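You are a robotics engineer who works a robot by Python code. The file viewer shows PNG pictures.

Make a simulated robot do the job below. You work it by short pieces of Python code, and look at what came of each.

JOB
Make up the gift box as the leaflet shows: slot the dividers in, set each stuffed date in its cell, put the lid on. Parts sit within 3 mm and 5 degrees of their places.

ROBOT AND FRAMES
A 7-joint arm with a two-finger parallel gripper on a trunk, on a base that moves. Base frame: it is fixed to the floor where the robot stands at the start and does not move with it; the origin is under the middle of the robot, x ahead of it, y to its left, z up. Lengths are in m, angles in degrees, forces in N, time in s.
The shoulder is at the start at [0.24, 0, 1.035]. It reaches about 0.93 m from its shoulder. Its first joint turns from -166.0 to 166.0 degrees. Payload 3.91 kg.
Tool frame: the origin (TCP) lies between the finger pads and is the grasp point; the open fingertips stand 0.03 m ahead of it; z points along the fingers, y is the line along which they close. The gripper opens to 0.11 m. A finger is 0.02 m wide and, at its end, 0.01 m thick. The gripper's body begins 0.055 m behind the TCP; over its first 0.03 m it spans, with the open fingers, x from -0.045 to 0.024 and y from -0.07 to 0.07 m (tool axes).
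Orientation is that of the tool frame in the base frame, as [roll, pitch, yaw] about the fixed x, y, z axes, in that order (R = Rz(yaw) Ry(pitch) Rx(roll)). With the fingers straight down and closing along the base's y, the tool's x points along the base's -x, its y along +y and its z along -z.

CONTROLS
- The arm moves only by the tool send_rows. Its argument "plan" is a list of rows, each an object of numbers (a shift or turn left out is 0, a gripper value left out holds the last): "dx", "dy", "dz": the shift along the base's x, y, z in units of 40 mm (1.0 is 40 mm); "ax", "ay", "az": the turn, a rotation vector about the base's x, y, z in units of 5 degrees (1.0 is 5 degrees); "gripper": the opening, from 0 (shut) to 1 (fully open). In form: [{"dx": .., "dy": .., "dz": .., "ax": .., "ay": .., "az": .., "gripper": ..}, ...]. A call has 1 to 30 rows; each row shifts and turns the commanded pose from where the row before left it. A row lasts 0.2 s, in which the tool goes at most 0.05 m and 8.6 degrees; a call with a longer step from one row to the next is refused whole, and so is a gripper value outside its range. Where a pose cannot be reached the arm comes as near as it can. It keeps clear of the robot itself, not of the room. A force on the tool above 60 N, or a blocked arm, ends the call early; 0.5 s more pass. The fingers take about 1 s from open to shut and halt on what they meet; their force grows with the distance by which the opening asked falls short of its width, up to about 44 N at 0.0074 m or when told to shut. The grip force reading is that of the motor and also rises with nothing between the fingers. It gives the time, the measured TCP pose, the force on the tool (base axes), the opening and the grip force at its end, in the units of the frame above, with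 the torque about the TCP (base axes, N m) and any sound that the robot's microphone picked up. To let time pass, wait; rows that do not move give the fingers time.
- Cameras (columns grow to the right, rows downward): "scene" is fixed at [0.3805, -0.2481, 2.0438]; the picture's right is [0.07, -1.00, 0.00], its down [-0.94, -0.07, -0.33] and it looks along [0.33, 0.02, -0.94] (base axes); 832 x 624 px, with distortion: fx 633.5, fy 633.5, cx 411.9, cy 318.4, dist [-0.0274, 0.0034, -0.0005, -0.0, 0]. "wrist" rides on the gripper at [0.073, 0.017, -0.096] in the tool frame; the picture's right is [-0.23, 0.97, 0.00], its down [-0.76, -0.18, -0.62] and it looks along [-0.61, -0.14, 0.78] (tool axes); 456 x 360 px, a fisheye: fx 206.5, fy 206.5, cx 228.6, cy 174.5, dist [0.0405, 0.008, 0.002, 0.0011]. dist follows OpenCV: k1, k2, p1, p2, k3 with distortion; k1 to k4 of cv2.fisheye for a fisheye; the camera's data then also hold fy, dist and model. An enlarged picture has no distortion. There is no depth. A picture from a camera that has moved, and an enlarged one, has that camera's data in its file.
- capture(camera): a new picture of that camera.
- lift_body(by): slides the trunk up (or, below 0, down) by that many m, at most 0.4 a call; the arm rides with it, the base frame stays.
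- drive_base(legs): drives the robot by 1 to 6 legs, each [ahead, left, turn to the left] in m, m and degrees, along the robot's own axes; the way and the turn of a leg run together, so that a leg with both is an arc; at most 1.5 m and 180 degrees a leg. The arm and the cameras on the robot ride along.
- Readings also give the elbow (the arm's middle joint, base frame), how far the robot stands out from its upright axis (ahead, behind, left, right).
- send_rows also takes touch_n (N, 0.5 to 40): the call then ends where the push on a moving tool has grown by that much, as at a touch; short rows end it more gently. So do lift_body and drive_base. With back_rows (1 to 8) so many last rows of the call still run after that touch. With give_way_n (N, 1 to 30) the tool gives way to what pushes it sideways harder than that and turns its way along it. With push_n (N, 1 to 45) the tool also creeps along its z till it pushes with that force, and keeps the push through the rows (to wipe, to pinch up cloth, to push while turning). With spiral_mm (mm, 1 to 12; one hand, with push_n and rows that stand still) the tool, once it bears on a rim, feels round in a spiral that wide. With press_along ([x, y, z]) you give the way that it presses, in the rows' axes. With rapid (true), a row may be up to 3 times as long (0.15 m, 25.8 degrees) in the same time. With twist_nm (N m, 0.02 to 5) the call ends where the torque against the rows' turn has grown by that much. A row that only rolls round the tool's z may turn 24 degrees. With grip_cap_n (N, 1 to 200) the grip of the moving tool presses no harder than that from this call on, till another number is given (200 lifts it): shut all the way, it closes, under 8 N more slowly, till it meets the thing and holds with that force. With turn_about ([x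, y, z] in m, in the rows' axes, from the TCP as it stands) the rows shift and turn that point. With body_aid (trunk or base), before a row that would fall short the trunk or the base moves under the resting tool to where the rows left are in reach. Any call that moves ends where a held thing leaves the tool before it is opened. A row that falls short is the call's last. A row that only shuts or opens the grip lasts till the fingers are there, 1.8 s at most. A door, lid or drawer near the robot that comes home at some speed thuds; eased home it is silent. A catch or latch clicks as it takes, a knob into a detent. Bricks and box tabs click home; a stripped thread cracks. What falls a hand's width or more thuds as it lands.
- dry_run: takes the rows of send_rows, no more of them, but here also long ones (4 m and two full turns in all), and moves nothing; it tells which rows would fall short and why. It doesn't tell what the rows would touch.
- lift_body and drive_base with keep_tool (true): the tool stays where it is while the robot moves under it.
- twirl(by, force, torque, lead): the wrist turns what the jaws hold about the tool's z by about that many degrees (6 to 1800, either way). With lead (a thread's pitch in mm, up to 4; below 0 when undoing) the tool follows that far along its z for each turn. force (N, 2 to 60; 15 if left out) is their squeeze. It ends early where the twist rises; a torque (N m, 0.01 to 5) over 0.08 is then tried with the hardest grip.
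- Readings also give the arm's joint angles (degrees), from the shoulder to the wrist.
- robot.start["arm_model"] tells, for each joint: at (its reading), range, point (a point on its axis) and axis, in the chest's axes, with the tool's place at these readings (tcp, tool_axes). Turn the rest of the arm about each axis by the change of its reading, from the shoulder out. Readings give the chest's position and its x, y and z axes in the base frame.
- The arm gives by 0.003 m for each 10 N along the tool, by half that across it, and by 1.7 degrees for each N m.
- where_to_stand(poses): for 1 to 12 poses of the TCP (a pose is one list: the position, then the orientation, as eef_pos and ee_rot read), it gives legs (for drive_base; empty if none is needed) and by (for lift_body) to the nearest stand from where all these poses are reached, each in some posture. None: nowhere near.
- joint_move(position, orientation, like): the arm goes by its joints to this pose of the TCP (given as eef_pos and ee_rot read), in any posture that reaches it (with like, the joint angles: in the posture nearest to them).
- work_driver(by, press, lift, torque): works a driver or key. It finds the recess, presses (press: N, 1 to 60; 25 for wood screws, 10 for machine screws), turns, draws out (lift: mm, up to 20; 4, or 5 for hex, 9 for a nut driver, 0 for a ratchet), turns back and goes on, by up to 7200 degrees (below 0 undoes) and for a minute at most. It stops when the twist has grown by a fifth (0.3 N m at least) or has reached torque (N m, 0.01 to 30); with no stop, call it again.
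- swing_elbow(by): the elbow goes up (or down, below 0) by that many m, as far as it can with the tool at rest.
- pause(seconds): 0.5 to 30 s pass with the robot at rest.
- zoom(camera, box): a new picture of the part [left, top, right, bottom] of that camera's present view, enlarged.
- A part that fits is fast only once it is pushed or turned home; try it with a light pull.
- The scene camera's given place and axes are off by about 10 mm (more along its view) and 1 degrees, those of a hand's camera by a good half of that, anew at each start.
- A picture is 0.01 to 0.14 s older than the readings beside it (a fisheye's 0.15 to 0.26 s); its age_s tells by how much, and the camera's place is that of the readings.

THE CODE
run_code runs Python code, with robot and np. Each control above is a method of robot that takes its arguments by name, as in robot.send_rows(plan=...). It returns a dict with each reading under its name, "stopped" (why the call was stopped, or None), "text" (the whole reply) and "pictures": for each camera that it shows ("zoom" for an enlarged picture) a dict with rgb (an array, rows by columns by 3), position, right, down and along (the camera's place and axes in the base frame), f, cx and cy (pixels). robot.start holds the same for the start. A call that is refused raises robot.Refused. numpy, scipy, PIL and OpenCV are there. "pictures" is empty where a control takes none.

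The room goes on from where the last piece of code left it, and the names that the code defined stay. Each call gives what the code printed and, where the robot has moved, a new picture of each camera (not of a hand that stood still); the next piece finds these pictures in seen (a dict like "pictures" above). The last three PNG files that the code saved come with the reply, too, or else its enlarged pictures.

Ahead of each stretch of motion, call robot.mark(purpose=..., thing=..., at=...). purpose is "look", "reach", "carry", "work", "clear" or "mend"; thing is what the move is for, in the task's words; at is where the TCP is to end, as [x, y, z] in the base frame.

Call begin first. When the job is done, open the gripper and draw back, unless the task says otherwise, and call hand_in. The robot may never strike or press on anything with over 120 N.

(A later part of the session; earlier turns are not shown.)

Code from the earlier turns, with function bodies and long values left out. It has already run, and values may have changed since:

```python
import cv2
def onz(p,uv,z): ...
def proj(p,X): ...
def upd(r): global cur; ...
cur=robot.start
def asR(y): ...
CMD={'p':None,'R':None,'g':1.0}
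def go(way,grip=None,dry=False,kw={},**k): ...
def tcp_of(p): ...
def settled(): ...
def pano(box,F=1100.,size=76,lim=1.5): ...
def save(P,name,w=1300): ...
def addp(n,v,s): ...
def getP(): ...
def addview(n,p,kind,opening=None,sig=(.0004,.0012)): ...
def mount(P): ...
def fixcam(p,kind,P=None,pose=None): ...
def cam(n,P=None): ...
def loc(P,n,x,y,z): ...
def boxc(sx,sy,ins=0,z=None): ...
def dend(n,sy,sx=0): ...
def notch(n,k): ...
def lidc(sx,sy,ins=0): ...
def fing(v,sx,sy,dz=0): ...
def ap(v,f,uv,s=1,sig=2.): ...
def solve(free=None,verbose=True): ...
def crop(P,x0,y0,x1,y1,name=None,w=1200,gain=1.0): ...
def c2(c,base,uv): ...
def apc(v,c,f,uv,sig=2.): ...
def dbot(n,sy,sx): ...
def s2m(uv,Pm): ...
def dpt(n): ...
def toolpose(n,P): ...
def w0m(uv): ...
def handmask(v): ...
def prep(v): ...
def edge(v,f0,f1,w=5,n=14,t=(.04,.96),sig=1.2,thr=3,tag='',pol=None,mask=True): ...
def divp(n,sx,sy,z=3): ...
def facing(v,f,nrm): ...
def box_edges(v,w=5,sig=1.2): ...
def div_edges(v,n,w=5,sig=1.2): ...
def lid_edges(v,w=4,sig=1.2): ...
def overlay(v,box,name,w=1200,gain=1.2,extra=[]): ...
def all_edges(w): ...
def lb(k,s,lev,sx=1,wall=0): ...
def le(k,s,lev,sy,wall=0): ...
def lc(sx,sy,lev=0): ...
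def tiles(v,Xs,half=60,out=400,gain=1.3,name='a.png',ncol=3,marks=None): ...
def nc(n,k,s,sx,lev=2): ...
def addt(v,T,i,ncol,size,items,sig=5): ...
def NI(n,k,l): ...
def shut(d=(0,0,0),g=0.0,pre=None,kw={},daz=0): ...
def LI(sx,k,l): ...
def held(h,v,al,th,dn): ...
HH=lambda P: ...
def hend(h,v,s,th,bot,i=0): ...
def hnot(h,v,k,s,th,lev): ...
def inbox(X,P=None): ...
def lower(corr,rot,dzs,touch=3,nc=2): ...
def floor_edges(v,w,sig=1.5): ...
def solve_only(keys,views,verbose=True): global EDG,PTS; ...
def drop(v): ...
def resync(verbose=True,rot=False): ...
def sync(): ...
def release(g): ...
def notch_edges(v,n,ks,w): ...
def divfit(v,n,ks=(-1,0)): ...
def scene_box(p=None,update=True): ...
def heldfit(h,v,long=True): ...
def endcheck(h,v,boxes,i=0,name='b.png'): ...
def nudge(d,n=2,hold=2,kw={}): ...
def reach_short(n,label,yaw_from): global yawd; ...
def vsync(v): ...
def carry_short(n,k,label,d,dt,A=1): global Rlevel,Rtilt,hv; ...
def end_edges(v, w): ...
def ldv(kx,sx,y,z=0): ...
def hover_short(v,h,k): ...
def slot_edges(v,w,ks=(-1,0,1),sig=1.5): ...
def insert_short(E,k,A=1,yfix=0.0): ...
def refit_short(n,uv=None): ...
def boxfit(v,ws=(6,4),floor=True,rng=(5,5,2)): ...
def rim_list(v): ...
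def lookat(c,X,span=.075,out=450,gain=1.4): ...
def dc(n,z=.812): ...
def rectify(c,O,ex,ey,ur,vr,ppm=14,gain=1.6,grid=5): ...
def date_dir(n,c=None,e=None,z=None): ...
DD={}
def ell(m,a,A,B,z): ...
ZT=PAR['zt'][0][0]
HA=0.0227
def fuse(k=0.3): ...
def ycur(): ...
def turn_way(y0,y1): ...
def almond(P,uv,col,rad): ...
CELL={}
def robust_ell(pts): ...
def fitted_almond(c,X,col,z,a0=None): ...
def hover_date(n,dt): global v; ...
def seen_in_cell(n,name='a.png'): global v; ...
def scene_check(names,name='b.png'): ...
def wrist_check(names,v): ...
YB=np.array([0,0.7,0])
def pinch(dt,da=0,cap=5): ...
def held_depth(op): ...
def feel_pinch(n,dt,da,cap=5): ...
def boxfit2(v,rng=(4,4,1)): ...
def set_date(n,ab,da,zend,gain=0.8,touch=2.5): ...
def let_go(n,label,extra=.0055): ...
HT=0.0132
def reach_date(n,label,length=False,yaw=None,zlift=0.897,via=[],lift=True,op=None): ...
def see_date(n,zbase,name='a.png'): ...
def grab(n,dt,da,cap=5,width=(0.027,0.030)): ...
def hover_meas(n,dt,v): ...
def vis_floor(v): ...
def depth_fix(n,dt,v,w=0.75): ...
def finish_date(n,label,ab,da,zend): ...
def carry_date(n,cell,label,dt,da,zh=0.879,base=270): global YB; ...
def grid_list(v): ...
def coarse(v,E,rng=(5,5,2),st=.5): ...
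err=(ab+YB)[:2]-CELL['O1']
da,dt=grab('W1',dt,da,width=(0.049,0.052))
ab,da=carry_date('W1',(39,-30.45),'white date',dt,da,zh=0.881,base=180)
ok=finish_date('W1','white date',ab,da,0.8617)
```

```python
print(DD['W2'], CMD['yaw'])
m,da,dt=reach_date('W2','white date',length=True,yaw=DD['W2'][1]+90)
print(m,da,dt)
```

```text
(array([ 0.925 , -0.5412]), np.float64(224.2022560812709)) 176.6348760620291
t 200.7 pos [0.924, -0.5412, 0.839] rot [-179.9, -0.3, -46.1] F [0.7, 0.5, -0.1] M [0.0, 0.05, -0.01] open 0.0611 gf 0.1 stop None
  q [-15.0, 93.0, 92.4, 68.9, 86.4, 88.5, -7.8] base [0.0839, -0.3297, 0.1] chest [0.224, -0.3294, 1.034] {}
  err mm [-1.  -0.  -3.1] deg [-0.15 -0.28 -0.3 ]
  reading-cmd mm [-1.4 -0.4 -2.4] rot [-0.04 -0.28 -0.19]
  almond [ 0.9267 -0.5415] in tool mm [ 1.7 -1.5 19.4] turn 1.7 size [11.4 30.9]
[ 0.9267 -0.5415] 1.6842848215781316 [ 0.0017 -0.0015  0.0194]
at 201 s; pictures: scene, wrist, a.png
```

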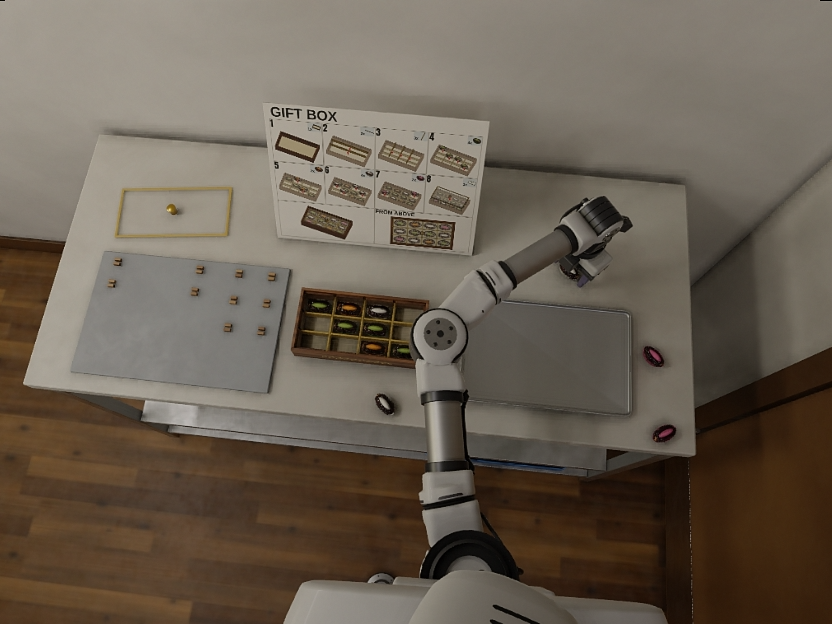

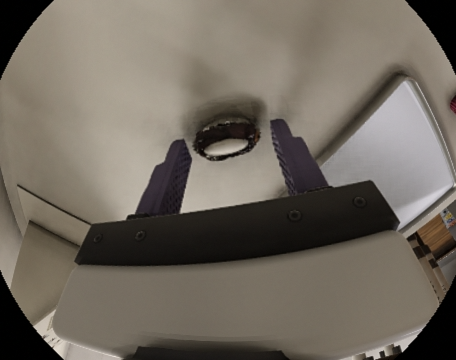

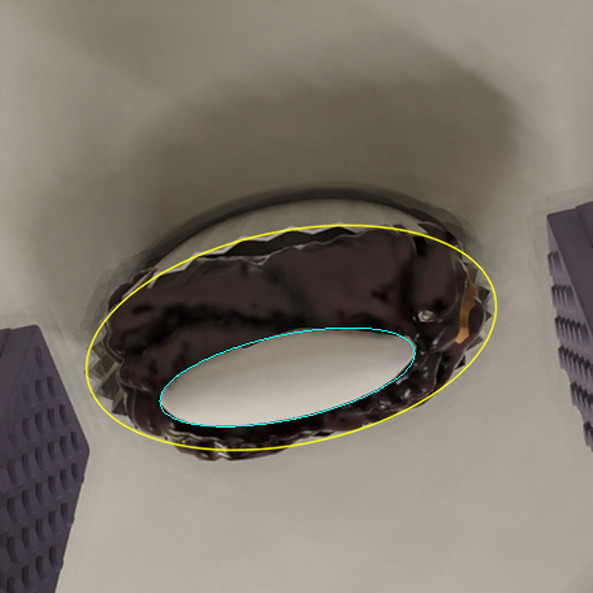

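```python
da,dt=grab('W2',dt,da,width=(0.049,0.052))
ab,da=carry_date('W2',(-39,30.45),'white date',dt,da,zh=0.881,base=180)
print(ab,da)
```

```text
t 202.6 pos [0.9263, -0.5418, 0.8417] rot [180.0, -0.3, -44.6] F [0.1, 0.6, -0.1] M [0.03, 0.02, 0.04] open 0.0503 gf 4.2 stop None
  q [-14.6, 93.0, 92.4, 67.9, 86.3, 88.6, -8.7] base [0.0839, -0.3297, 0.1] chest [0.2241, -0.3293, 1.034] {}
  reading-cmd mm [-0.2 -0.   0.1] rot [-0.05 -0.2  -0.42]
  almond [ 0.9258 -0.5408] in tool mm [-1.1  0.  19.4] turn -0.2 size [11.4 30.6]
t 207.7 pos [0.7288, -0.0847, 0.8815] rot [-179.8, -0.4, 177.6] F [-0.4, 0.4, 0.0] M [0.02, -0.03, 0.03] open 0.0503 gf 4.8 stop None
  q [-85.6, 91.5, 83.2, 108.8, 86.1, 96.3, 159.0] base [0.0839, -0.3297, 0.1] chest [0.224, -0.3293, 1.034] {}
  reading-cmd mm [1.6 1.6 0.9] rot [-0.18  0.55 -0.18]
v_d33 [ 0.5 -0.1  0.3 -0.1  0.7 -0.8] +- [0.2 0.2 0.2 1.9 2.3 1.2]
[('rim', 21, 0.1, 0.2), ('rim', 13, 0.0, 0.2), ('floor', 20, 0.7, 1.3), ('floor', 9, -0.0, 0.9), ('floor', 6, 0.7, 0.2), ('grid', 9, 1.3, 0.1), ('grid', 8, -1.1, 0.2), ('grid', 6, -0.0, 0.4), ('grid', 7, 0.3, 0.2)] []
  tool in box [-39.4384  32.465  882.7018] [-179.78   -0.58  177.53]
  vision tcp [ 0.7278 -0.0838  0.8827] vs cmd [0.7 1.3 1.3]
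  almond in box [-38.5601  32.5433 863.272 ] off cell [0.4399 2.0933] turn 0.2 in tool [-1.1  0.2 19.4] size [11.3 30.8]
[-38.5601  32.5433 863.272 ] 0.18078652142662577
at 208 s; pictures: scene, wrist, a.png
```

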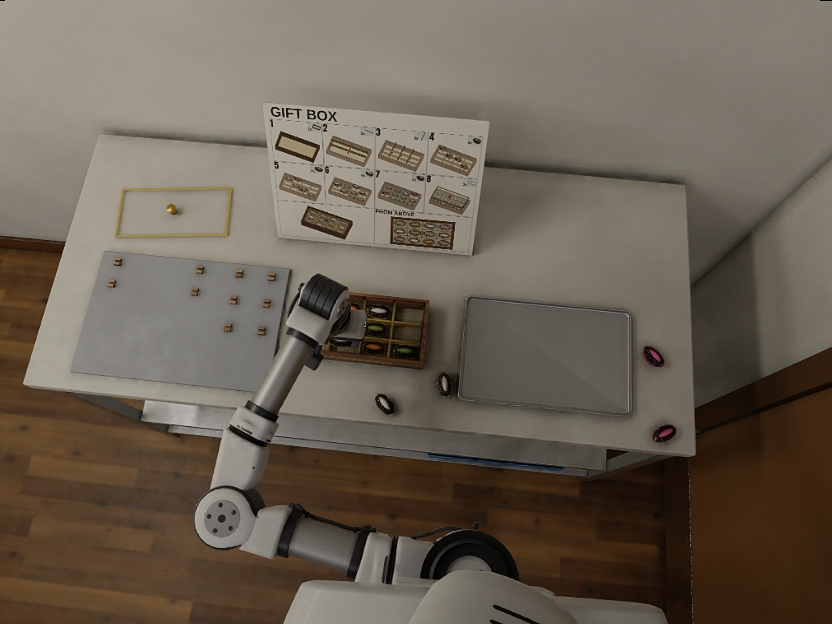

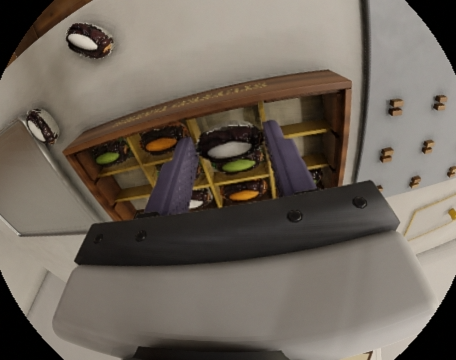

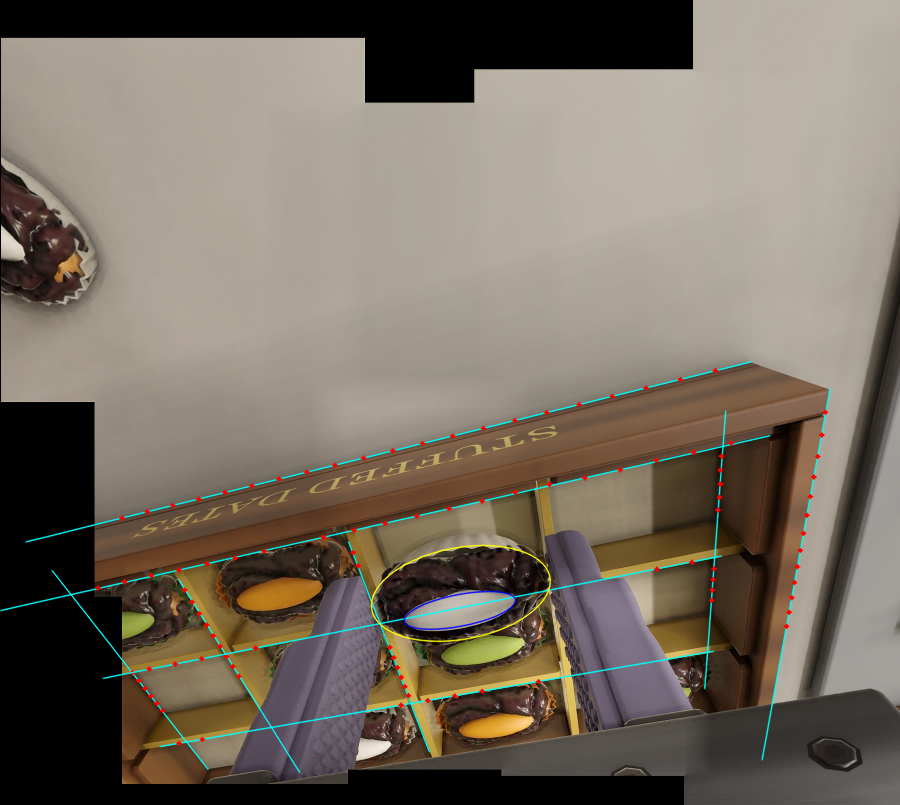

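```python
ok=finish_date('W2','white date',ab,da,0.8617)
print(ok)
```

```text
t 209.5 pos [0.7266, -0.086, 0.8611] rot [-179.8, -0.4, 177.6] F [-0.8, -0.8, -0.7] M [-0.01, 0.0, 0.02] open 0.0503 gf 4.5 stop None
  q [-85.7, 90.1, 85.3, 109.5, 88.0, 94.7, 158.5] base [0.0839, -0.3297, 0.1] chest [0.224, -0.3293, 1.034] {}
  reading-cmd mm [-0.  -0.8 -0.4] rot [-0.19  0.49 -0.21]
v_d34 [-0.2  0.3 -0.2  0.6  0.8  1.9] +- [0.1 0.2 0.1 1.8 2.2 1.2]
[('rim', 20, 0.3, 0.3), ('rim', 10, -0.2, 0.3), ('floor', 16, 1.1, 1.3), ('floor', 10, -1.1, 1.2), ('floor', 3, 0.7, 0.0), ('grid', 9, 1.5, 0.2), ('grid', 4, -1.2, 0.1), ('grid', 11, 0.1, 0.4)] []
  tool in box [-40.2506  30.03   861.3154] [-179.82   -0.53  177.66]
  vision tcp [ 0.7269 -0.0862  0.8613] vs cmd [ 0.1 -0.4 -0.2]
  almond in box [-39.4476  30.227  841.8865] off cell [-0.4476 -0.223 ] turn 0.6 in tool [-1.   0.3 19.4] size [11.4 30.9]
err [ 0.2524 -0.223 ] Fz -0.7
t 210.5 pos [0.7266, -0.0861, 0.8611] rot [-179.8, -0.4, 177.6] F [-0.2, -0.3, 0.5] M [0.04, 0.01, 0.0] open 0.0554 gf 0.1 stop None
  q [-85.7, 90.1, 85.3, 109.5, 88.0, 94.7, 158.5] base [0.0839, -0.3297, 0.1] chest [0.224, -0.3293, 1.034] {}
v_d35 [-0.2  0.3 -0.2  0.7  0.7  1.9] +- [0.1 0.2 0.1 1.8 2.2 1.2]
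[('rim', 20, 0.3, 0.3), ('rim', 10, -0.2, 0.2), ('floor', 17, 1.2, 1.4), ('floor', 10, -1.3, 1.2), ('floor', 3, 0.8, 0.0), ('grid', 8, 1.6, 0.2), ('grid', 5, -1.2, 0.1), ('grid', 10, 0.1, 0.3)] []
  tool in box [-40.2663  29.9839 861.3405] [-179.82   -0.52  177.66]
  vision tcp [ 0.7269 -0.0862  0.8613] vs cmd [-0. -0.  0.]
  almond in box [-39.382   29.9958 830.3437] off cell [-0.382  -0.4542] turn 0.1 in tool [-1.2  0.1 31. ] size [11.2 30.8]
True
at 211 s; pictures: scene, wrist, a.png
```

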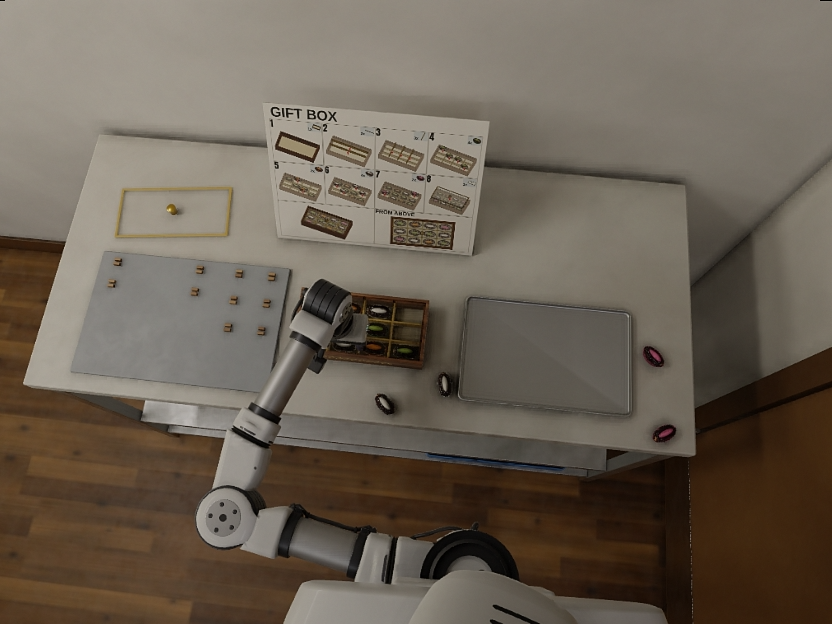

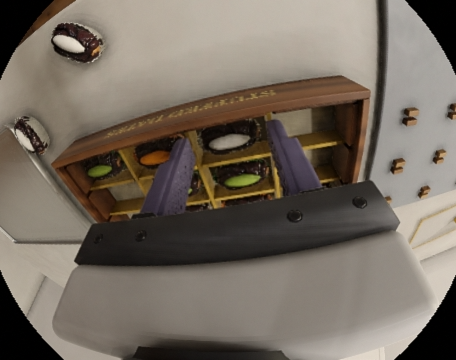

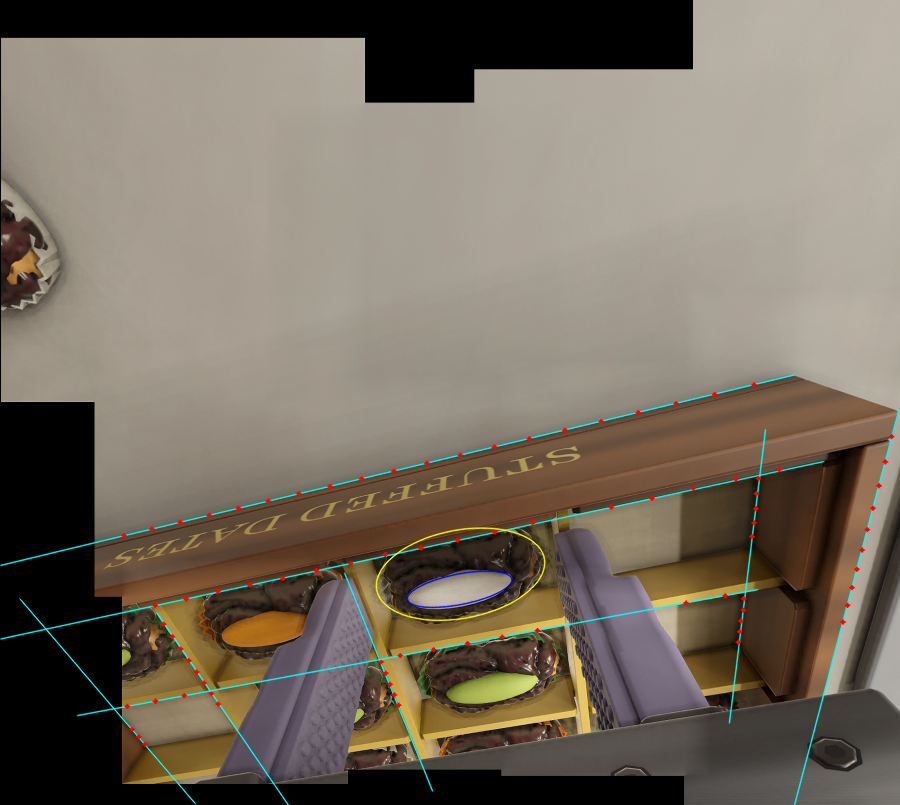

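```python
import inspect
z=robot.zoom(camera='scene',box=[360,330,500,435])['pictures']['zoom']
save(z['rgb'],'a.png') if False else None
from PIL import Image
Image.fromarray(z['rgb']).save('a.png')
zz=fixcam(z,'s')
print(z['rgb'].shape)
```

```text
(627, 832, 3)
at 211 s; pictures: a.png
```

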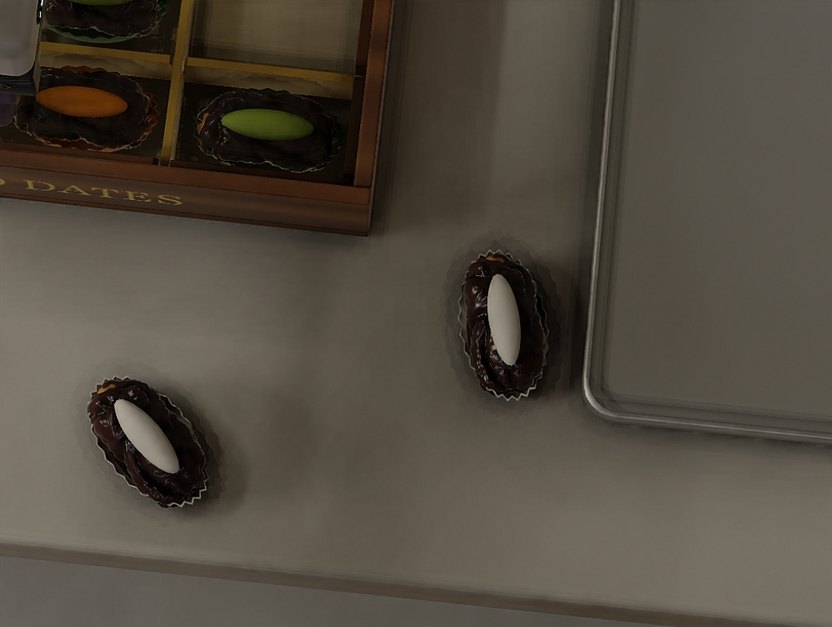

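```python
zw=robot.zoom(camera='wrist',box=[0,90,110,200])['pictures']['zoom']
Image.fromarray(zw['rgb']).save('b.png'); print(zw['rgb'].shape)
zs=zz
```

```text
(456, 456, 3)
at 211 s; pictures: b.png
```

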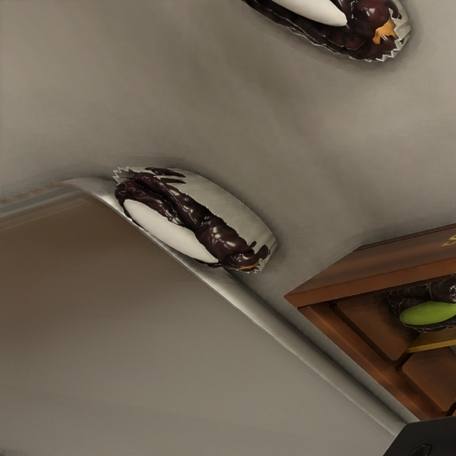

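```python
cw=fixcam(zw,'w')
for h in [0.005,0.008,0.011,0.014,0.018]:
    A=onz(zs,np.array([[614,20],[601,200],[588,380]],float),ZT+h)
    B=onz(cw,np.array([[235,293],[300,352],[380,422]],float),ZT+h)
    pf=np.polyfit(A[:,0],A[:,1],1)
    print(h,A[:,:2].round(4).tolist(),(B[:,1]-np.polyval(pf,B[:,0])).round(4),B[:,0].round(3))
print(onz(zs,np.array([[504,319],[146,436]],float),ZT+.0227),DD['W3'],DD['W4'])
print(onz(zs,np.array([[610,20],[597,200],[583,380]],float),ZT+.008))
t=cv2.resize(zw['rgb'][150:456,60:420],None,fx=2.5,fy=2.5,interpolation=cv2.INTER_CUBIC);Image.fromarray(t).save('b.png')
```

```text
0.005 [[0.7745, -0.3255], [0.7103, -0.3238], [0.648, -0.3221]] [-0.0036 -0.0075 -0.0118] [0.697 0.739 0.807]
0.008 [[0.7735, -0.3254], [0.7095, -0.3236], [0.6474, -0.3219]] [ 0.0012 -0.0027 -0.0069] [0.696 0.738 0.804]
0.011 [[0.7726, -0.3252], [0.7087, -0.3234], [0.6468, -0.3217]] [ 0.0059  0.0021 -0.002 ] [0.695 0.736 0.801]
0.014 [[0.7716, -0.325], [0.7079, -0.3233], [0.6461, -0.3216]] [0.0107 0.007  0.0029] [0.695 0.735 0.799]
0.018 [[0.7704, -0.3248], [0.7069, -0.323], [0.6453, -0.3214]] [0.017  0.0134 0.0095] [0.694 0.732 0.795]
[[ 0.6629 -0.2925  0.8216]
 [ 0.6161 -0.1773  0.8216]] (array([ 0.6628, -0.292 ]), np.float64(11.027613498748849)) (array([ 0.6162, -0.177 ]), np.float64(43.83723953087616))
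[[ 0.7734 -0.324   0.8069]
 [ 0.7094 -0.3223  0.8069]
 [ 0.6473 -0.3202  0.8069]]
at 211 s; pictures: b.png
```

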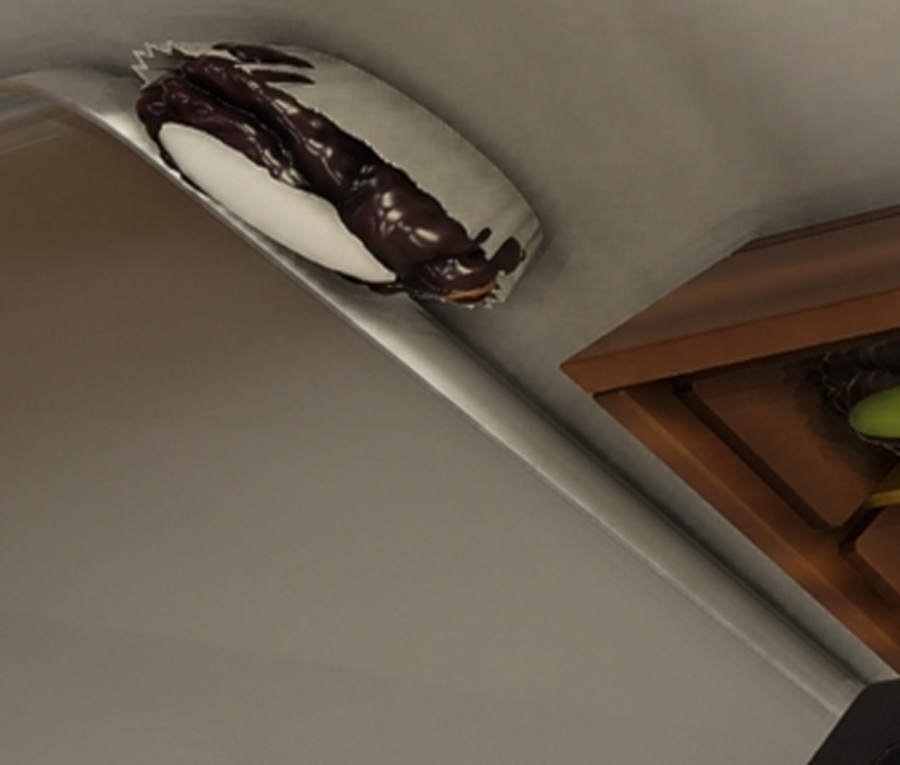

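```python
uv=np.array([[330,308],[510,453],[825,727]],float)/2.5+[60,150]
for h in [0.008,0.010,0.012,0.014]:
    A=onz(zs,np.array([[614,20],[601,200],[588,380]],float),ZT+h);B=onz(cw,uv,ZT+h);pf=np.polyfit(A[:,0],A[:,1],1)
    print(h,(B[:,1]-np.polyval(pf,B[:,0])).round(4),B[:,0].round(3))
print(onz(cw,np.array([[277,205]],float)/2.5+[60,150],ZT+.0227), HT)
```

```text
0.008 [-0.008  -0.0084 -0.0166] [0.682 0.72  0.825]
0.01 [-0.0047 -0.0051 -0.0132] [0.681 0.719 0.822]
0.012 [-0.0014 -0.0018 -0.0098] [0.681 0.718 0.82 ]
0.014 [ 0.0019  0.0015 -0.0064] [0.681 0.717 0.818]
[[ 0.6624 -0.293   0.8216]] 0.0132
at 211 s; pictures: none, as the robot has not moved
```

```python
m,da,dt=reach_date('W4','white date')
print(m,da,dt)
```

```text
t 213.2 pos [0.6167, -0.1772, 0.8426] rot [-179.8, 0.1, -136.3] F [-0.1, 1.2, 0.1] M [0.03, -0.01, -0.01] open 0.0373 gf 0.0 stop None
  q [-96.3, 91.2, 87.3, 137.2, 87.3, 90.7, 95.4] base [0.0839, -0.3297, 0.1] chest [0.2244, -0.3294, 1.0315] {}
  err mm [ 0.5 -0.2  0.5] deg [-0.08 -0.21 -0.14]
  reading-cmd mm [-0.4 -0.2  0.7] rot [-0.12 -0.2   0.01]
  almond [ 0.6153 -0.1779] in tool mm [ 1.  -0.1 20.7] turn 0.1 size [10.4 31.1]
[ 0.6153 -0.1779] 0.07159737666358978 [ 0.001  -0.0001  0.0207]
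at 213 s; pictures: scene, wrist, a.png
```

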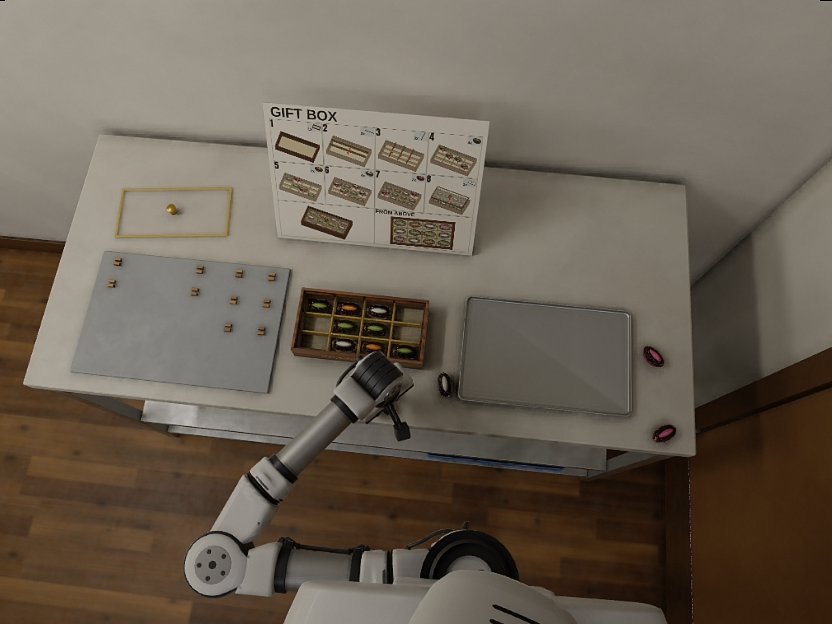

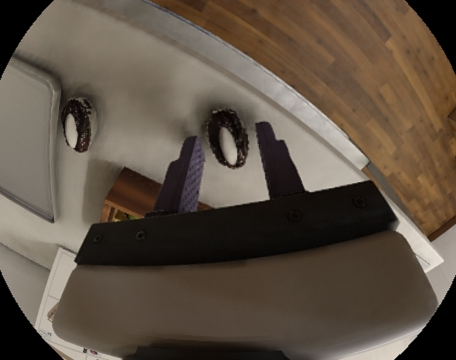

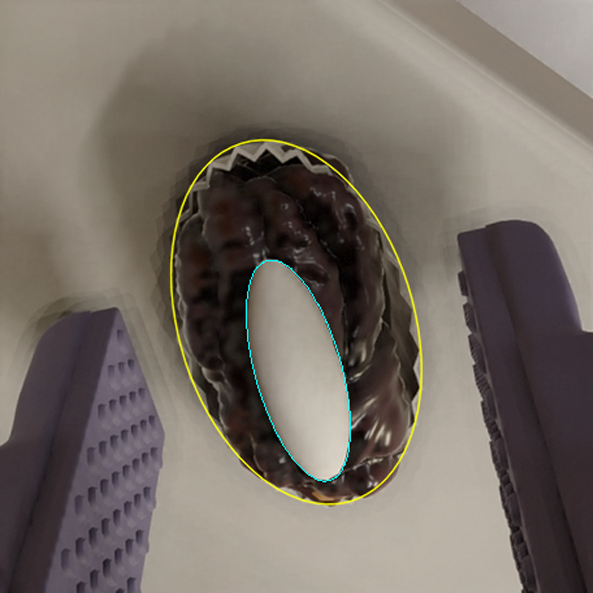

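```python
zw2=robot.zoom(camera='wrist',box=[20,50,130,160])['pictures']['zoom'];cw2=fixcam(zw2,'w',pose=(CMD['p'],tcp_of(robot.capture(camera='wrist')['pictures']['wrist'])[1].as_matrix())) if False else None
Rw=tcp_of(robot.capture(camera='wrist')['pictures']['wrist'])[1]
cw2=fixcam(zw2,'w',pose=(CMD['p'],Rw.as_matrix()))
Image.fromarray(cv2.resize(zw2['rgb'],None,fx=2,fy=2,interpolation=cv2.INTER_CUBIC)).save('b.png')
da,dt=grab('W4',dt,da)
ab,da=carry_date('W4',(0,91.35),'white date',dt,da)
print(ab,da)
```

```text
t 214.8 pos [0.6169, -0.1769, 0.8423] rot [-179.8, 0.1, -136.3] F [-0.3, 0.2, 0.1] M [-0.01, 0.01, 0.0] open 0.0285 gf 5.0 stop None
  q [-96.3, 91.2, 87.4, 137.1, 87.3, 90.7, 95.4] base [0.0839, -0.3297, 0.1] chest [0.2244, -0.3293, 1.0315] {}
  reading-cmd mm [-0.   0.2  0.2] rot [-0.13 -0.2   0.01]
  almond [ 0.6152 -0.1777] in tool mm [ 1.   0.1 20.7] turn 0.1 size [10.3 31.1]
t 216.0 pos [0.6174, -0.1758, 0.8768] rot [-179.8, 0.2, -136.0] F [-0.9, 0.7, 1.1] M [-0.01, -0.02, 0.02] open 0.0259 gf 0.2 stop stopped in row 4: the held thing left the tool; the commanded pose is now the measured one
  q [-96.2, 93.5, 82.1, 136.4, 82.0, 92.7, 95.5] base [0.084, -0.3297, 0.1] chest [0.2243, -0.3294, 1.0316] {}
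Traceback (most recent call last):
  File "code103", line 6, in <module>
    ab,da=carry_date('W4',(0,91.35),'white date',dt,da)
          ~~~~~~~~~~^^^^^^^^^^^^^^^^^^^^^^^^^^^^^^^^^^^
  File "code86", line 18, in carry_date
    xx,R=tcp_of(robot.capture(camera='wrist')['pictures']['wrist']);CMD['p']=(xx+np.array(r['eef_pos']))/2;CMD['R']=R;raise RuntimeError(r['stopped'])
                                                                                                                      ^^^^^^^^^^^^^^^^^^^^^^^^^^^^^^^^
RuntimeError: stopped in row 4: the held thing left the tool; the commanded pose is now the measured one
at 217 s; pictures: scene, wrist, b.png, a.png
```

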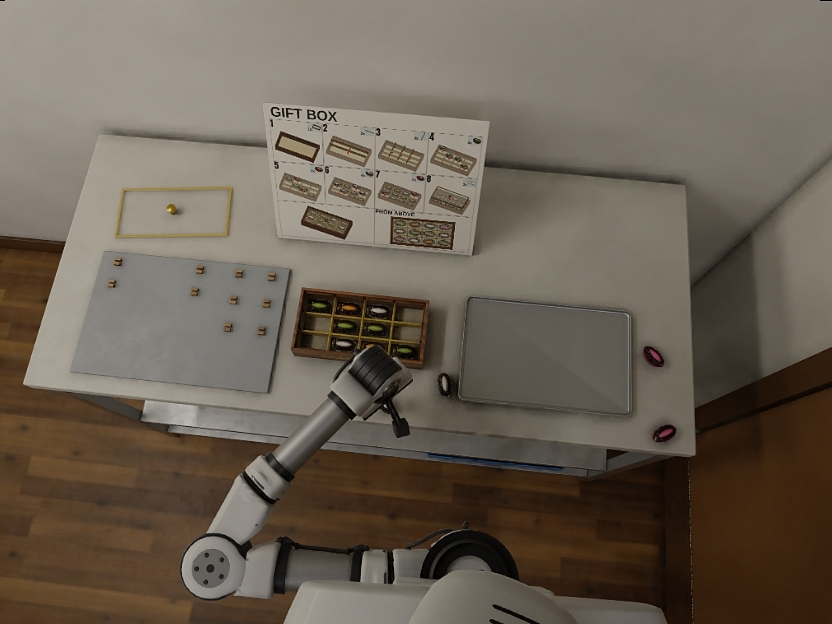

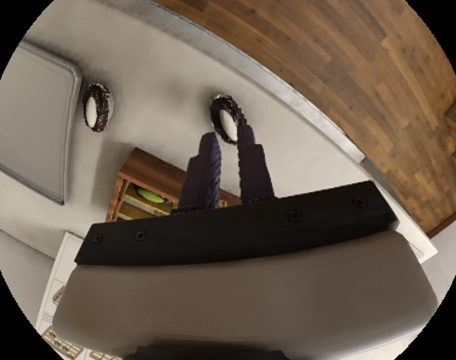

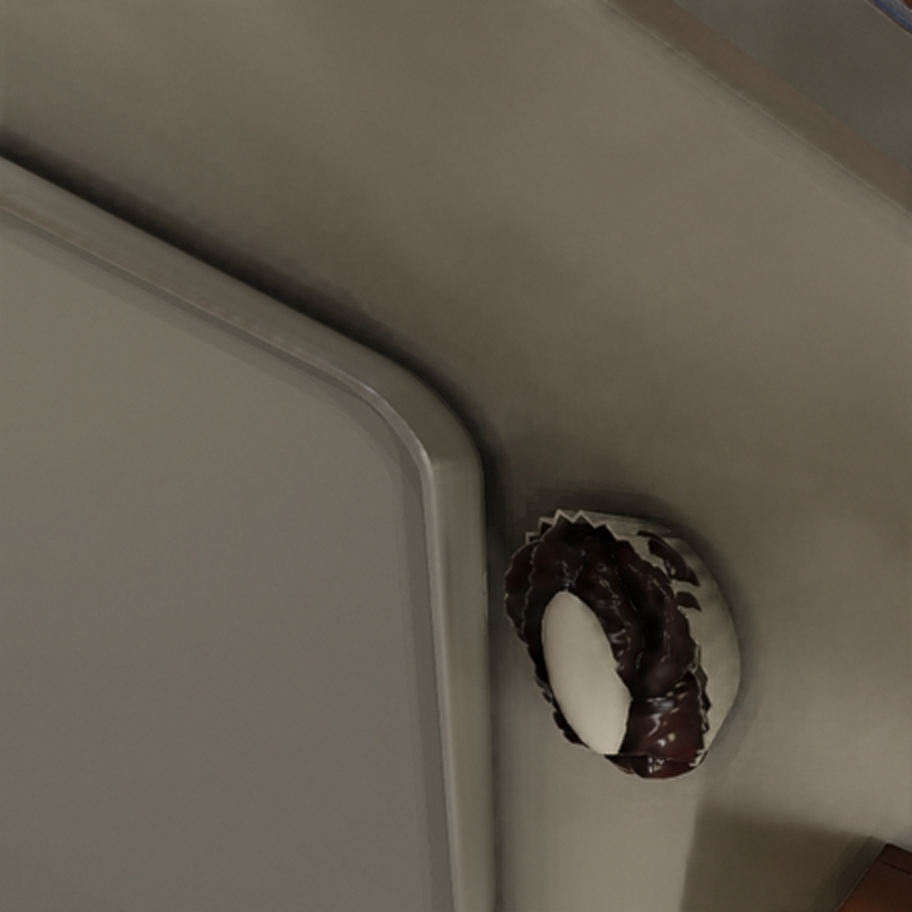

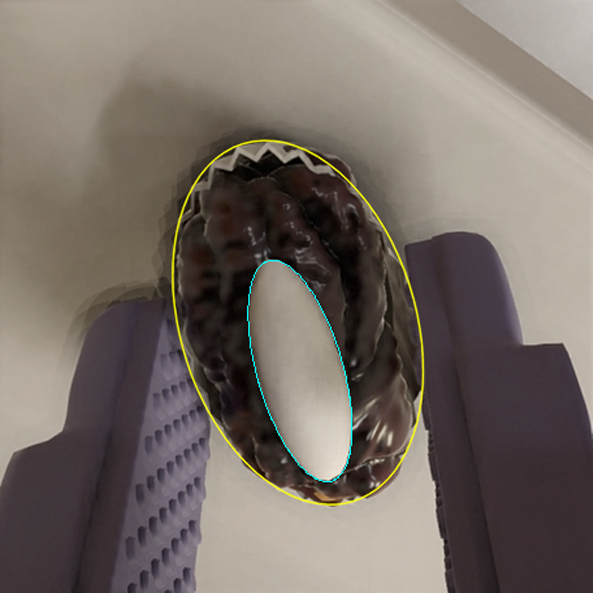

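```python
print(CMD)
Rw=tcp_of(robot.capture(camera='wrist')['pictures']['wrist'])[1]
p=robot.zoom(camera='wrist',box=[180,70,276,166])['pictures']['zoom'];c=fixcam(p,'w',pose=(CMD['p'],Rw.as_matrix()))
Image.fromarray(cv2.resize(p['rgb'],None,fx=1.5,fy=1.5,interpolation=cv2.INTER_CUBIC)).save('b.png')
X=np.r_[DD['W4'][0],ZT+HA]
m,a,sz,e,cs=fitted_almond(c,X,'W',ZT+HA,43.8);print(m,a,sz)
im=c['rgb'].copy();cv2.ellipse(im,e,(0,255,255),1)
cv2.polylines(im,[(proj(c,ell(m,a,25.5,14.5,ZT+.015))*8).astype(np.int32)],True,(255,255,0),1,cv2.LINE_AA,3)
Image.fromarray(cv2.resize(im,None,fx=1.5,fy=1.5,interpolation=cv2.INTER_CUBIC)).save('a.png')
# tray rim from the earlier enlargement
uv=np.array([[434,520],[441,700],[451,880]],float)/2
for h in [0.008,0.010,0.012,0.014]:
    A=onz(zs,np.array([[614,20],[601,200],[588,380]],float),ZT+h);B=onz(cw2,uv,ZT+h);pf=np.polyfit(A[:,0],A[:,1],1)
    print(h,(B[:,1]-np.polyval(pf,B[:,0])).round(4),B[:,0].round(3))
print(onz(cw2,np.array([[586,672]],float)/2,ZT+.0227),onz(cw2,np.array([[486,520],[489,700],[494,880]],float)/2,ZT))
```

```text
{'p': array([ 0.6173, -0.1755,  0.8766]), 'R': Rotation.from_matrix(array([[-0.7199, -0.6941,  0.0034],
                            [-0.6941,  0.7199, -0.0004],
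                            [-0.0021, -0.0027, -1.    ]])), 'g': 0, 'yaw': np.float64(223.83723953087616), 'int': array([ 0.8077, -0.0301,  0.878 ]), 'off': np.float64(0.0)}
[ 0.6165 -0.1764] 52.36441730994143 [0.0103 0.0298]
0.008 [-0.0004 -0.0016 -0.0026] [0.656 0.695 0.749]
0.01 [ 0.001  -0.0001 -0.0011] [0.655 0.693 0.746]
0.012 [0.0025 0.0014 0.0004] [0.653 0.691 0.743]
0.014 [0.0039 0.0028 0.0019] [0.652 0.689 0.74 ]
[[ 0.661  -0.2912  0.8216]] [[ 0.6575 -0.321   0.7989]
 [ 0.6986 -0.3228  0.7989]
 [ 0.7551 -0.3249  0.7989]]
at 217 s; pictures: b.png, a.png
```

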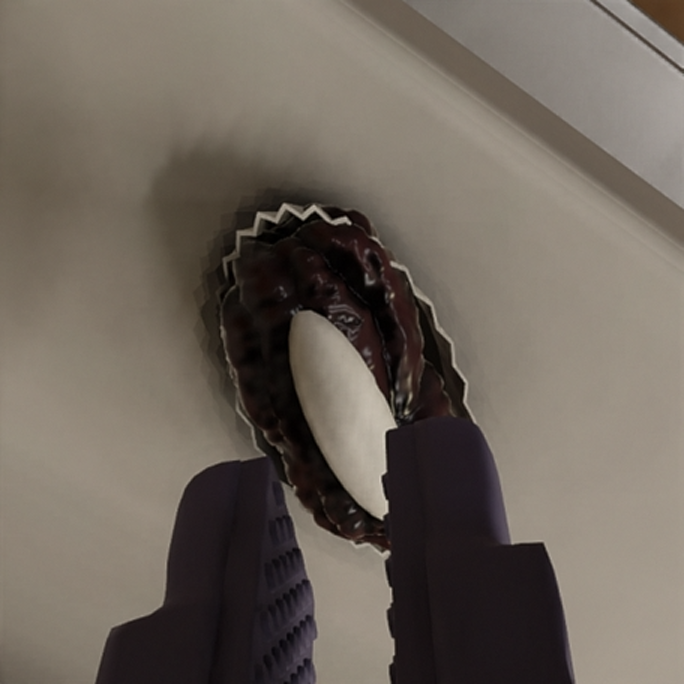

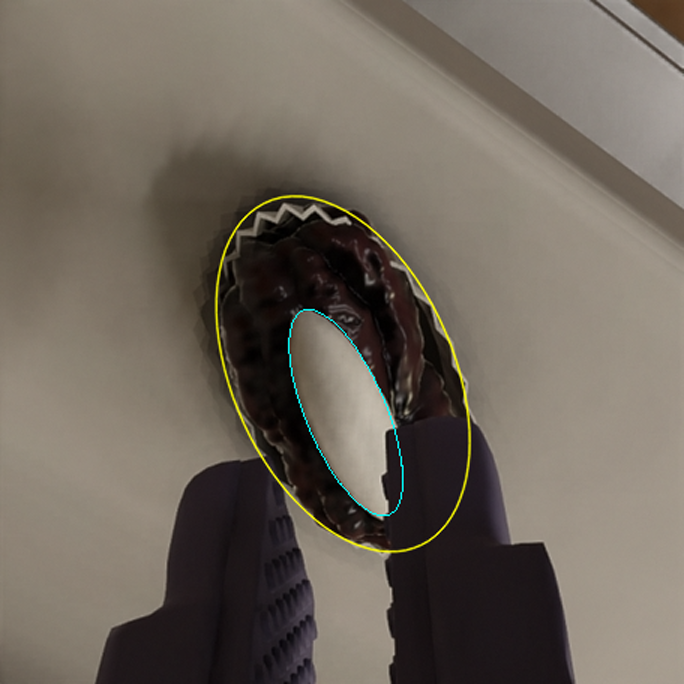

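```python
HT=0.0112
def grab(n,dt,da,cap=5,width=(0.027,0.030),dz0=0.0182):
    d=CMD['R'].apply([dt[0] if abs(dt[0])>.0015 else 0,dt[1],0]);d[2]=0
    if np.linalg.norm(d)<.0006: d=d*0
    if abs(da)<1.5: da=0
    if dt[2]<dz0-.0012 or dt[2]>dz0+.0008: d[2]=dz0-dt[2]
    rows=([dict(dx=d[0]/.04,dy=d[1]/.04,dz=d[2]/.04,az=da/5)] if (np.any(d) or da) else [])+[dict(gripper=0.0),dict(dx=0.),dict(dx=0.)]
    r=upd(robot.send_rows(plan=rows,grip_cap_n=cap));CMD['p']=CMD['p']+d;CMD['yaw']+=da;CMD['R']=asR(CMD['yaw']);CMD['g']=0
    fuse(.2);m,da,dt=see_date(n,ZT)
    assert width[0]<r['opening']<width[1],'grip width'
    return da,dt
DD['W4']=(np.array([0.6168,-0.1760]),52.0)
tgt=np.r_[DD['W4'][0],ZT+HT+.03]
robot.mark(purpose='mend',thing='white date',at=[float(t) for t in tgt])
go([(tgt,232.0)],grip=0.35,step=0.012,rstep=3,hold=2,gspan=(0,0.3));CMD['yaw']=232.0;CMD['off']=0
fuse();m,da,dt=see_date('W4',ZT)
```

```text
t 218.9 pos [0.6172, -0.1767, 0.8384] rot [-179.7, 0.1, -128.0] F [-0.2, 0.0, 0.6] M [0.04, 0.01, 0.02] open 0.038 gf 0.1 stop None
  q [-96.2, 91.6, 88.3, 137.0, 87.8, 89.8, 87.2] base [0.0839, -0.3297, 0.1] chest [0.2244, -0.3293, 1.0315] {}
  err mm [ 0.4 -0.7 -1.7] deg [-0.11 -0.3  -0.  ]
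  reading-cmd mm [ 0.6 -0.8 -1.5] rot [-0.   -0.08  0.11]
  almond [ 0.616  -0.1765] in tool mm [ 0.8  0.8 17.2] turn 1.8 size [10.4 31.4]
at 219 s; pictures: scene, wrist, a.png
```

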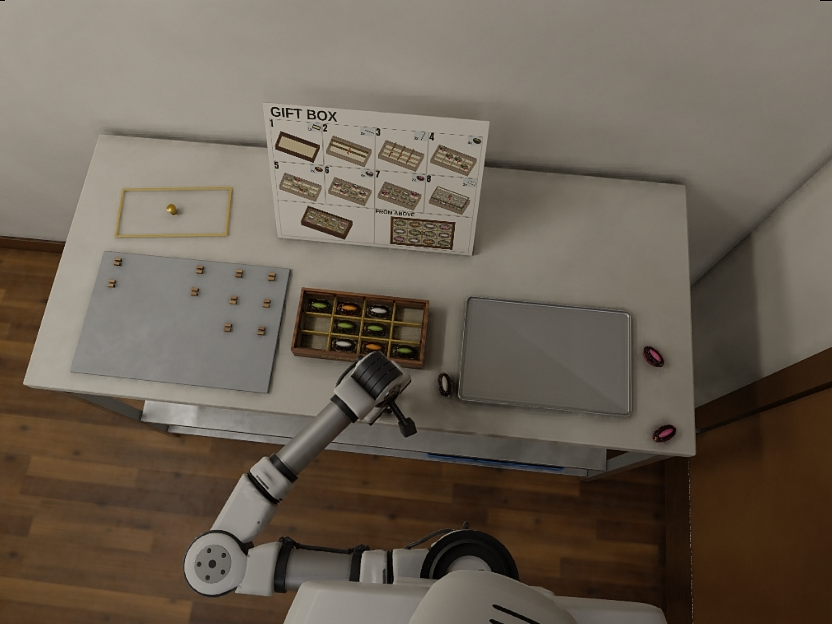

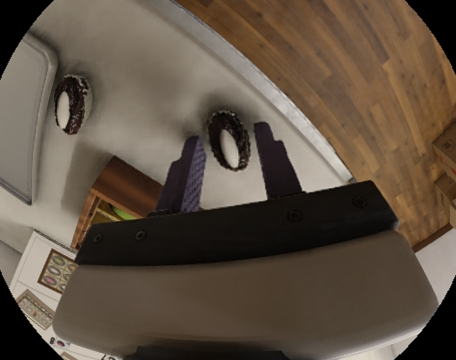

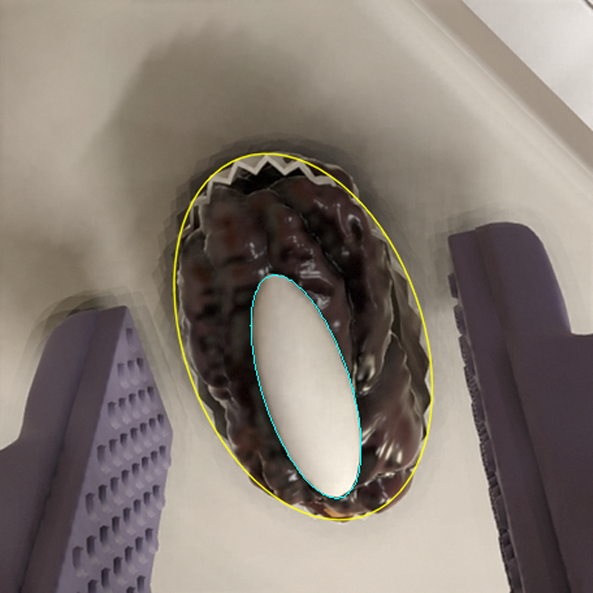

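```python
da,dt=grab('W4',dt,da)
ab,da=carry_date('W4',(0,91.35),'white date',dt,da,zh=0.877)
print(ab,da)
```

```text
t 221.0 pos [0.6159, -0.1755, 0.8385] rot [-179.8, 0.0, -126.2] F [0.5, 0.9, 0.2] M [0.0, 0.0, 0.0] open 0.0283 gf 4.8 stop None
  q [-96.6, 91.6, 88.3, 137.1, 87.7, 89.8, 85.6] base [0.0839, -0.3297, 0.1] chest [0.2244, -0.3293, 1.0315] {}
  reading-cmd mm [-0.2  0.4 -0.8] rot [-0.13 -0.17  0.16]
  almond [ 0.6159 -0.1762] in tool mm [ 0.7  0.2 17.2] turn 0.1 size [10.3 31.3]
t 223.7 pos [0.7713, -0.0276, 0.8765] rot [-180.0, -0.2, -92.8] F [-0.9, -0.2, -0.6] M [-0.01, -0.03, -0.01] open 0.0283 gf 4.8 stop None
  q [-81.6, 95.5, 87.8, 94.3, 84.1, 91.6, 79.9] base [0.0839, -0.3297, 0.1] chest [0.2245, -0.3293, 1.0315] {}
  reading-cmd mm [ 1.2 -0.2  0.4] rot [-0.23 -0.11 -0.24]
v_d36 [-0.3 -0.8  0.5  2.1  3.7  1.6] +- [0.2 0.1 0.1 1.7 2.2 1. ]
[('rim', 12, -0.7, 0.3), ('rim', 13, 0.0, 0.4), ('rim', 8, 1.0, 1.0), ('floor', 11, 0.6, 1.9), ('floor', 10, -0.3, 1.4), ('grid', 20, 0.3, 0.2), ('grid', 20, -3.0, 0.4), ('grid', 7, -1.8, 0.5), ('grid', 9, -0.8, 0.7)] []
  tool in box [  0.9245  90.663  878.6982] [179.9   -0.12 -92.69]
  vision tcp [ 0.7707 -0.0274  0.8787] vs cmd [ 0.2 -0.4  1.5]
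  almond in box [  0.7104  89.9347 861.5412] off cell [ 0.7104 -1.4153] turn -0.2 in tool [ 0.7  0.2 17.2] size [10.3 31.1]
[  0.7104  89.9347 861.5412] -0.1829645913101814
at 224 s; pictures: scene, wrist, a.png
```

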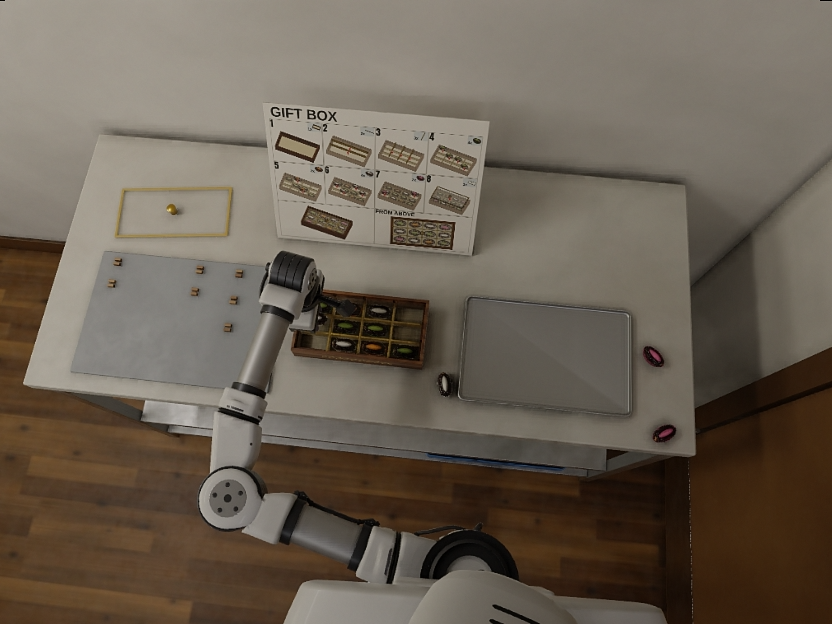

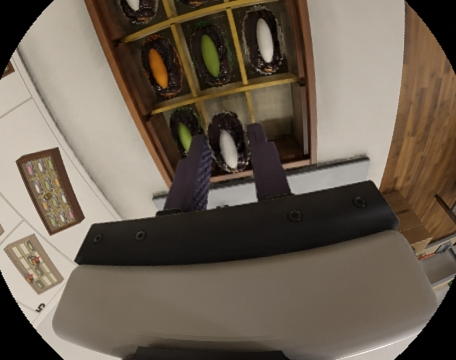

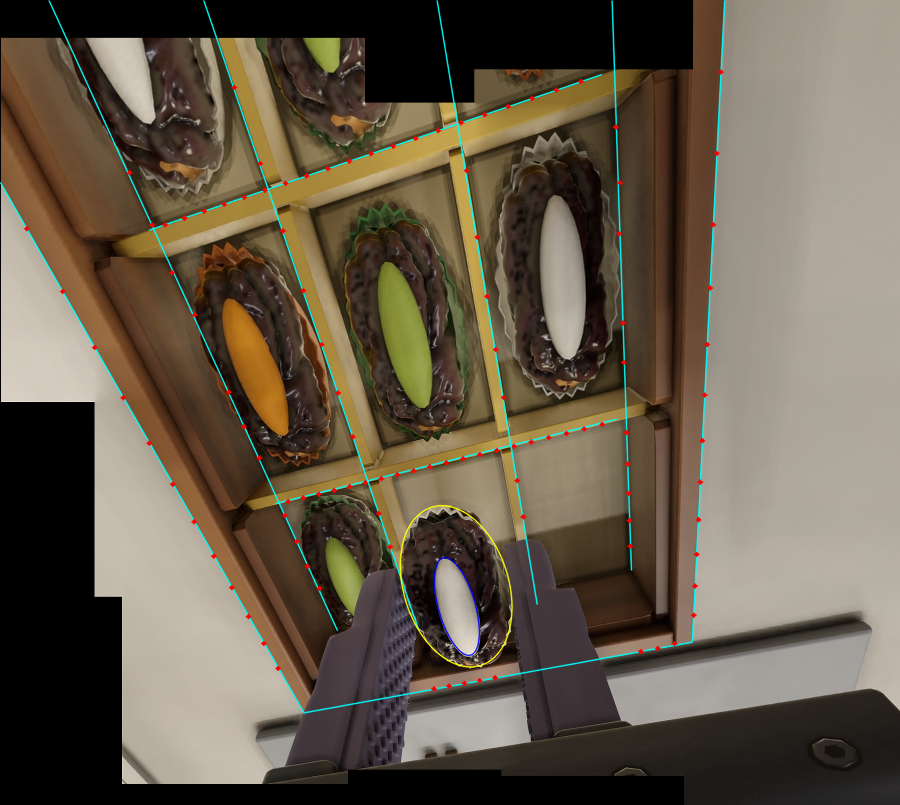

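```python
ok=finish_date('W4','white date',ab,da,0.8612)
print(ok)
```

```text
t 225.5 pos [0.769, -0.0273, 0.8603] rot [-180.0, -0.2, -92.8] F [-0.9, 0.5, 0.7] M [0.03, -0.01, 0.0] open 0.0283 gf 4.6 stop None
  q [-82.0, 94.3, 89.1, 95.0, 85.4, 90.3, 79.7] base [0.0839, -0.3297, 0.1] chest [0.2245, -0.3293, 1.0315] {}
  reading-cmd mm [-0.7  0.3 -1.6] rot [-0.21 -0.08 -0.14]
v_d37 [-1.2 -0.7  1.4 -0.4  2.4  0.3] +- [0.1 0.1 0.1 1.8 2.3 1. ]
[('rim', 9, -0.2, 0.2), ('rim', 11, 0.3, 0.3), ('floor', 9, 1.0, 1.6), ('floor', 10, -1.1, 0.8), ('floor', 5, -0.8, 2.3), ('grid', 18, 1.1, 0.6), ('grid', 20, -2.7, 0.3), ('grid', 6, -2.0, 0.4), ('grid', 8, -0.7, 0.3)] []
  tool in box [ -1.1221  90.4074 860.3595] [179.95  -0.23 -92.66]
  vision tcp [ 0.7686 -0.0276  0.8604] vs cmd [-1.2 -0.3 -0.1]
  almond in box [ -1.3264  89.6812 843.2038] off cell [-1.3264 -1.6688] turn -0.1 in tool [ 0.7  0.2 17.2] size [10.3 31.1]
err [-1.3264 -0.7688] Fz 0.7
t 226.5 pos [0.769, -0.0273, 0.8603] rot [-180.0, -0.2, -92.8] F [0.0, -0.4, 0.7] M [-0.01, -0.02, 0.03] open 0.0335 gf 0.1 stop None
  q [-82.0, 94.3, 89.1, 95.0, 85.4, 90.3, 79.7] base [0.0839, -0.3297, 0.1] chest [0.2244, -0.3293, 1.0315] {}
v_d38 [-1.1 -0.7  1.5  0.2  2.4  0.4] +- [0.1 0.1 0.1 1.8 2.3 1. ]
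[('rim', 9, -0.3, 0.1), ('rim', 11, 0.2, 0.4), ('floor', 8, 0.7, 1.6), ('floor', 10, -1.0, 0.8), ('floor', 6, -2.0, 1.7), ('grid', 18, 0.8, 0.6), ('grid', 20, -2.9, 0.3), ('grid', 6, -2.0, 0.3), ('grid', 8, -0.7, 0.3)] []
  tool in box [ -1.1392  90.3763 860.4317] [179.95  -0.2  -92.66]
  vision tcp [ 0.7686 -0.0276  0.8604] vs cmd [-0.  -0.   0.1]
  almond in box [ -1.4998  89.479  830.3437] off cell [-1.4998 -1.871 ] turn -0.1 in tool [ 0.8  0.3 30.1] size [10.3 31. ]
True
at 227 s; pictures: scene, wrist, a.png
```

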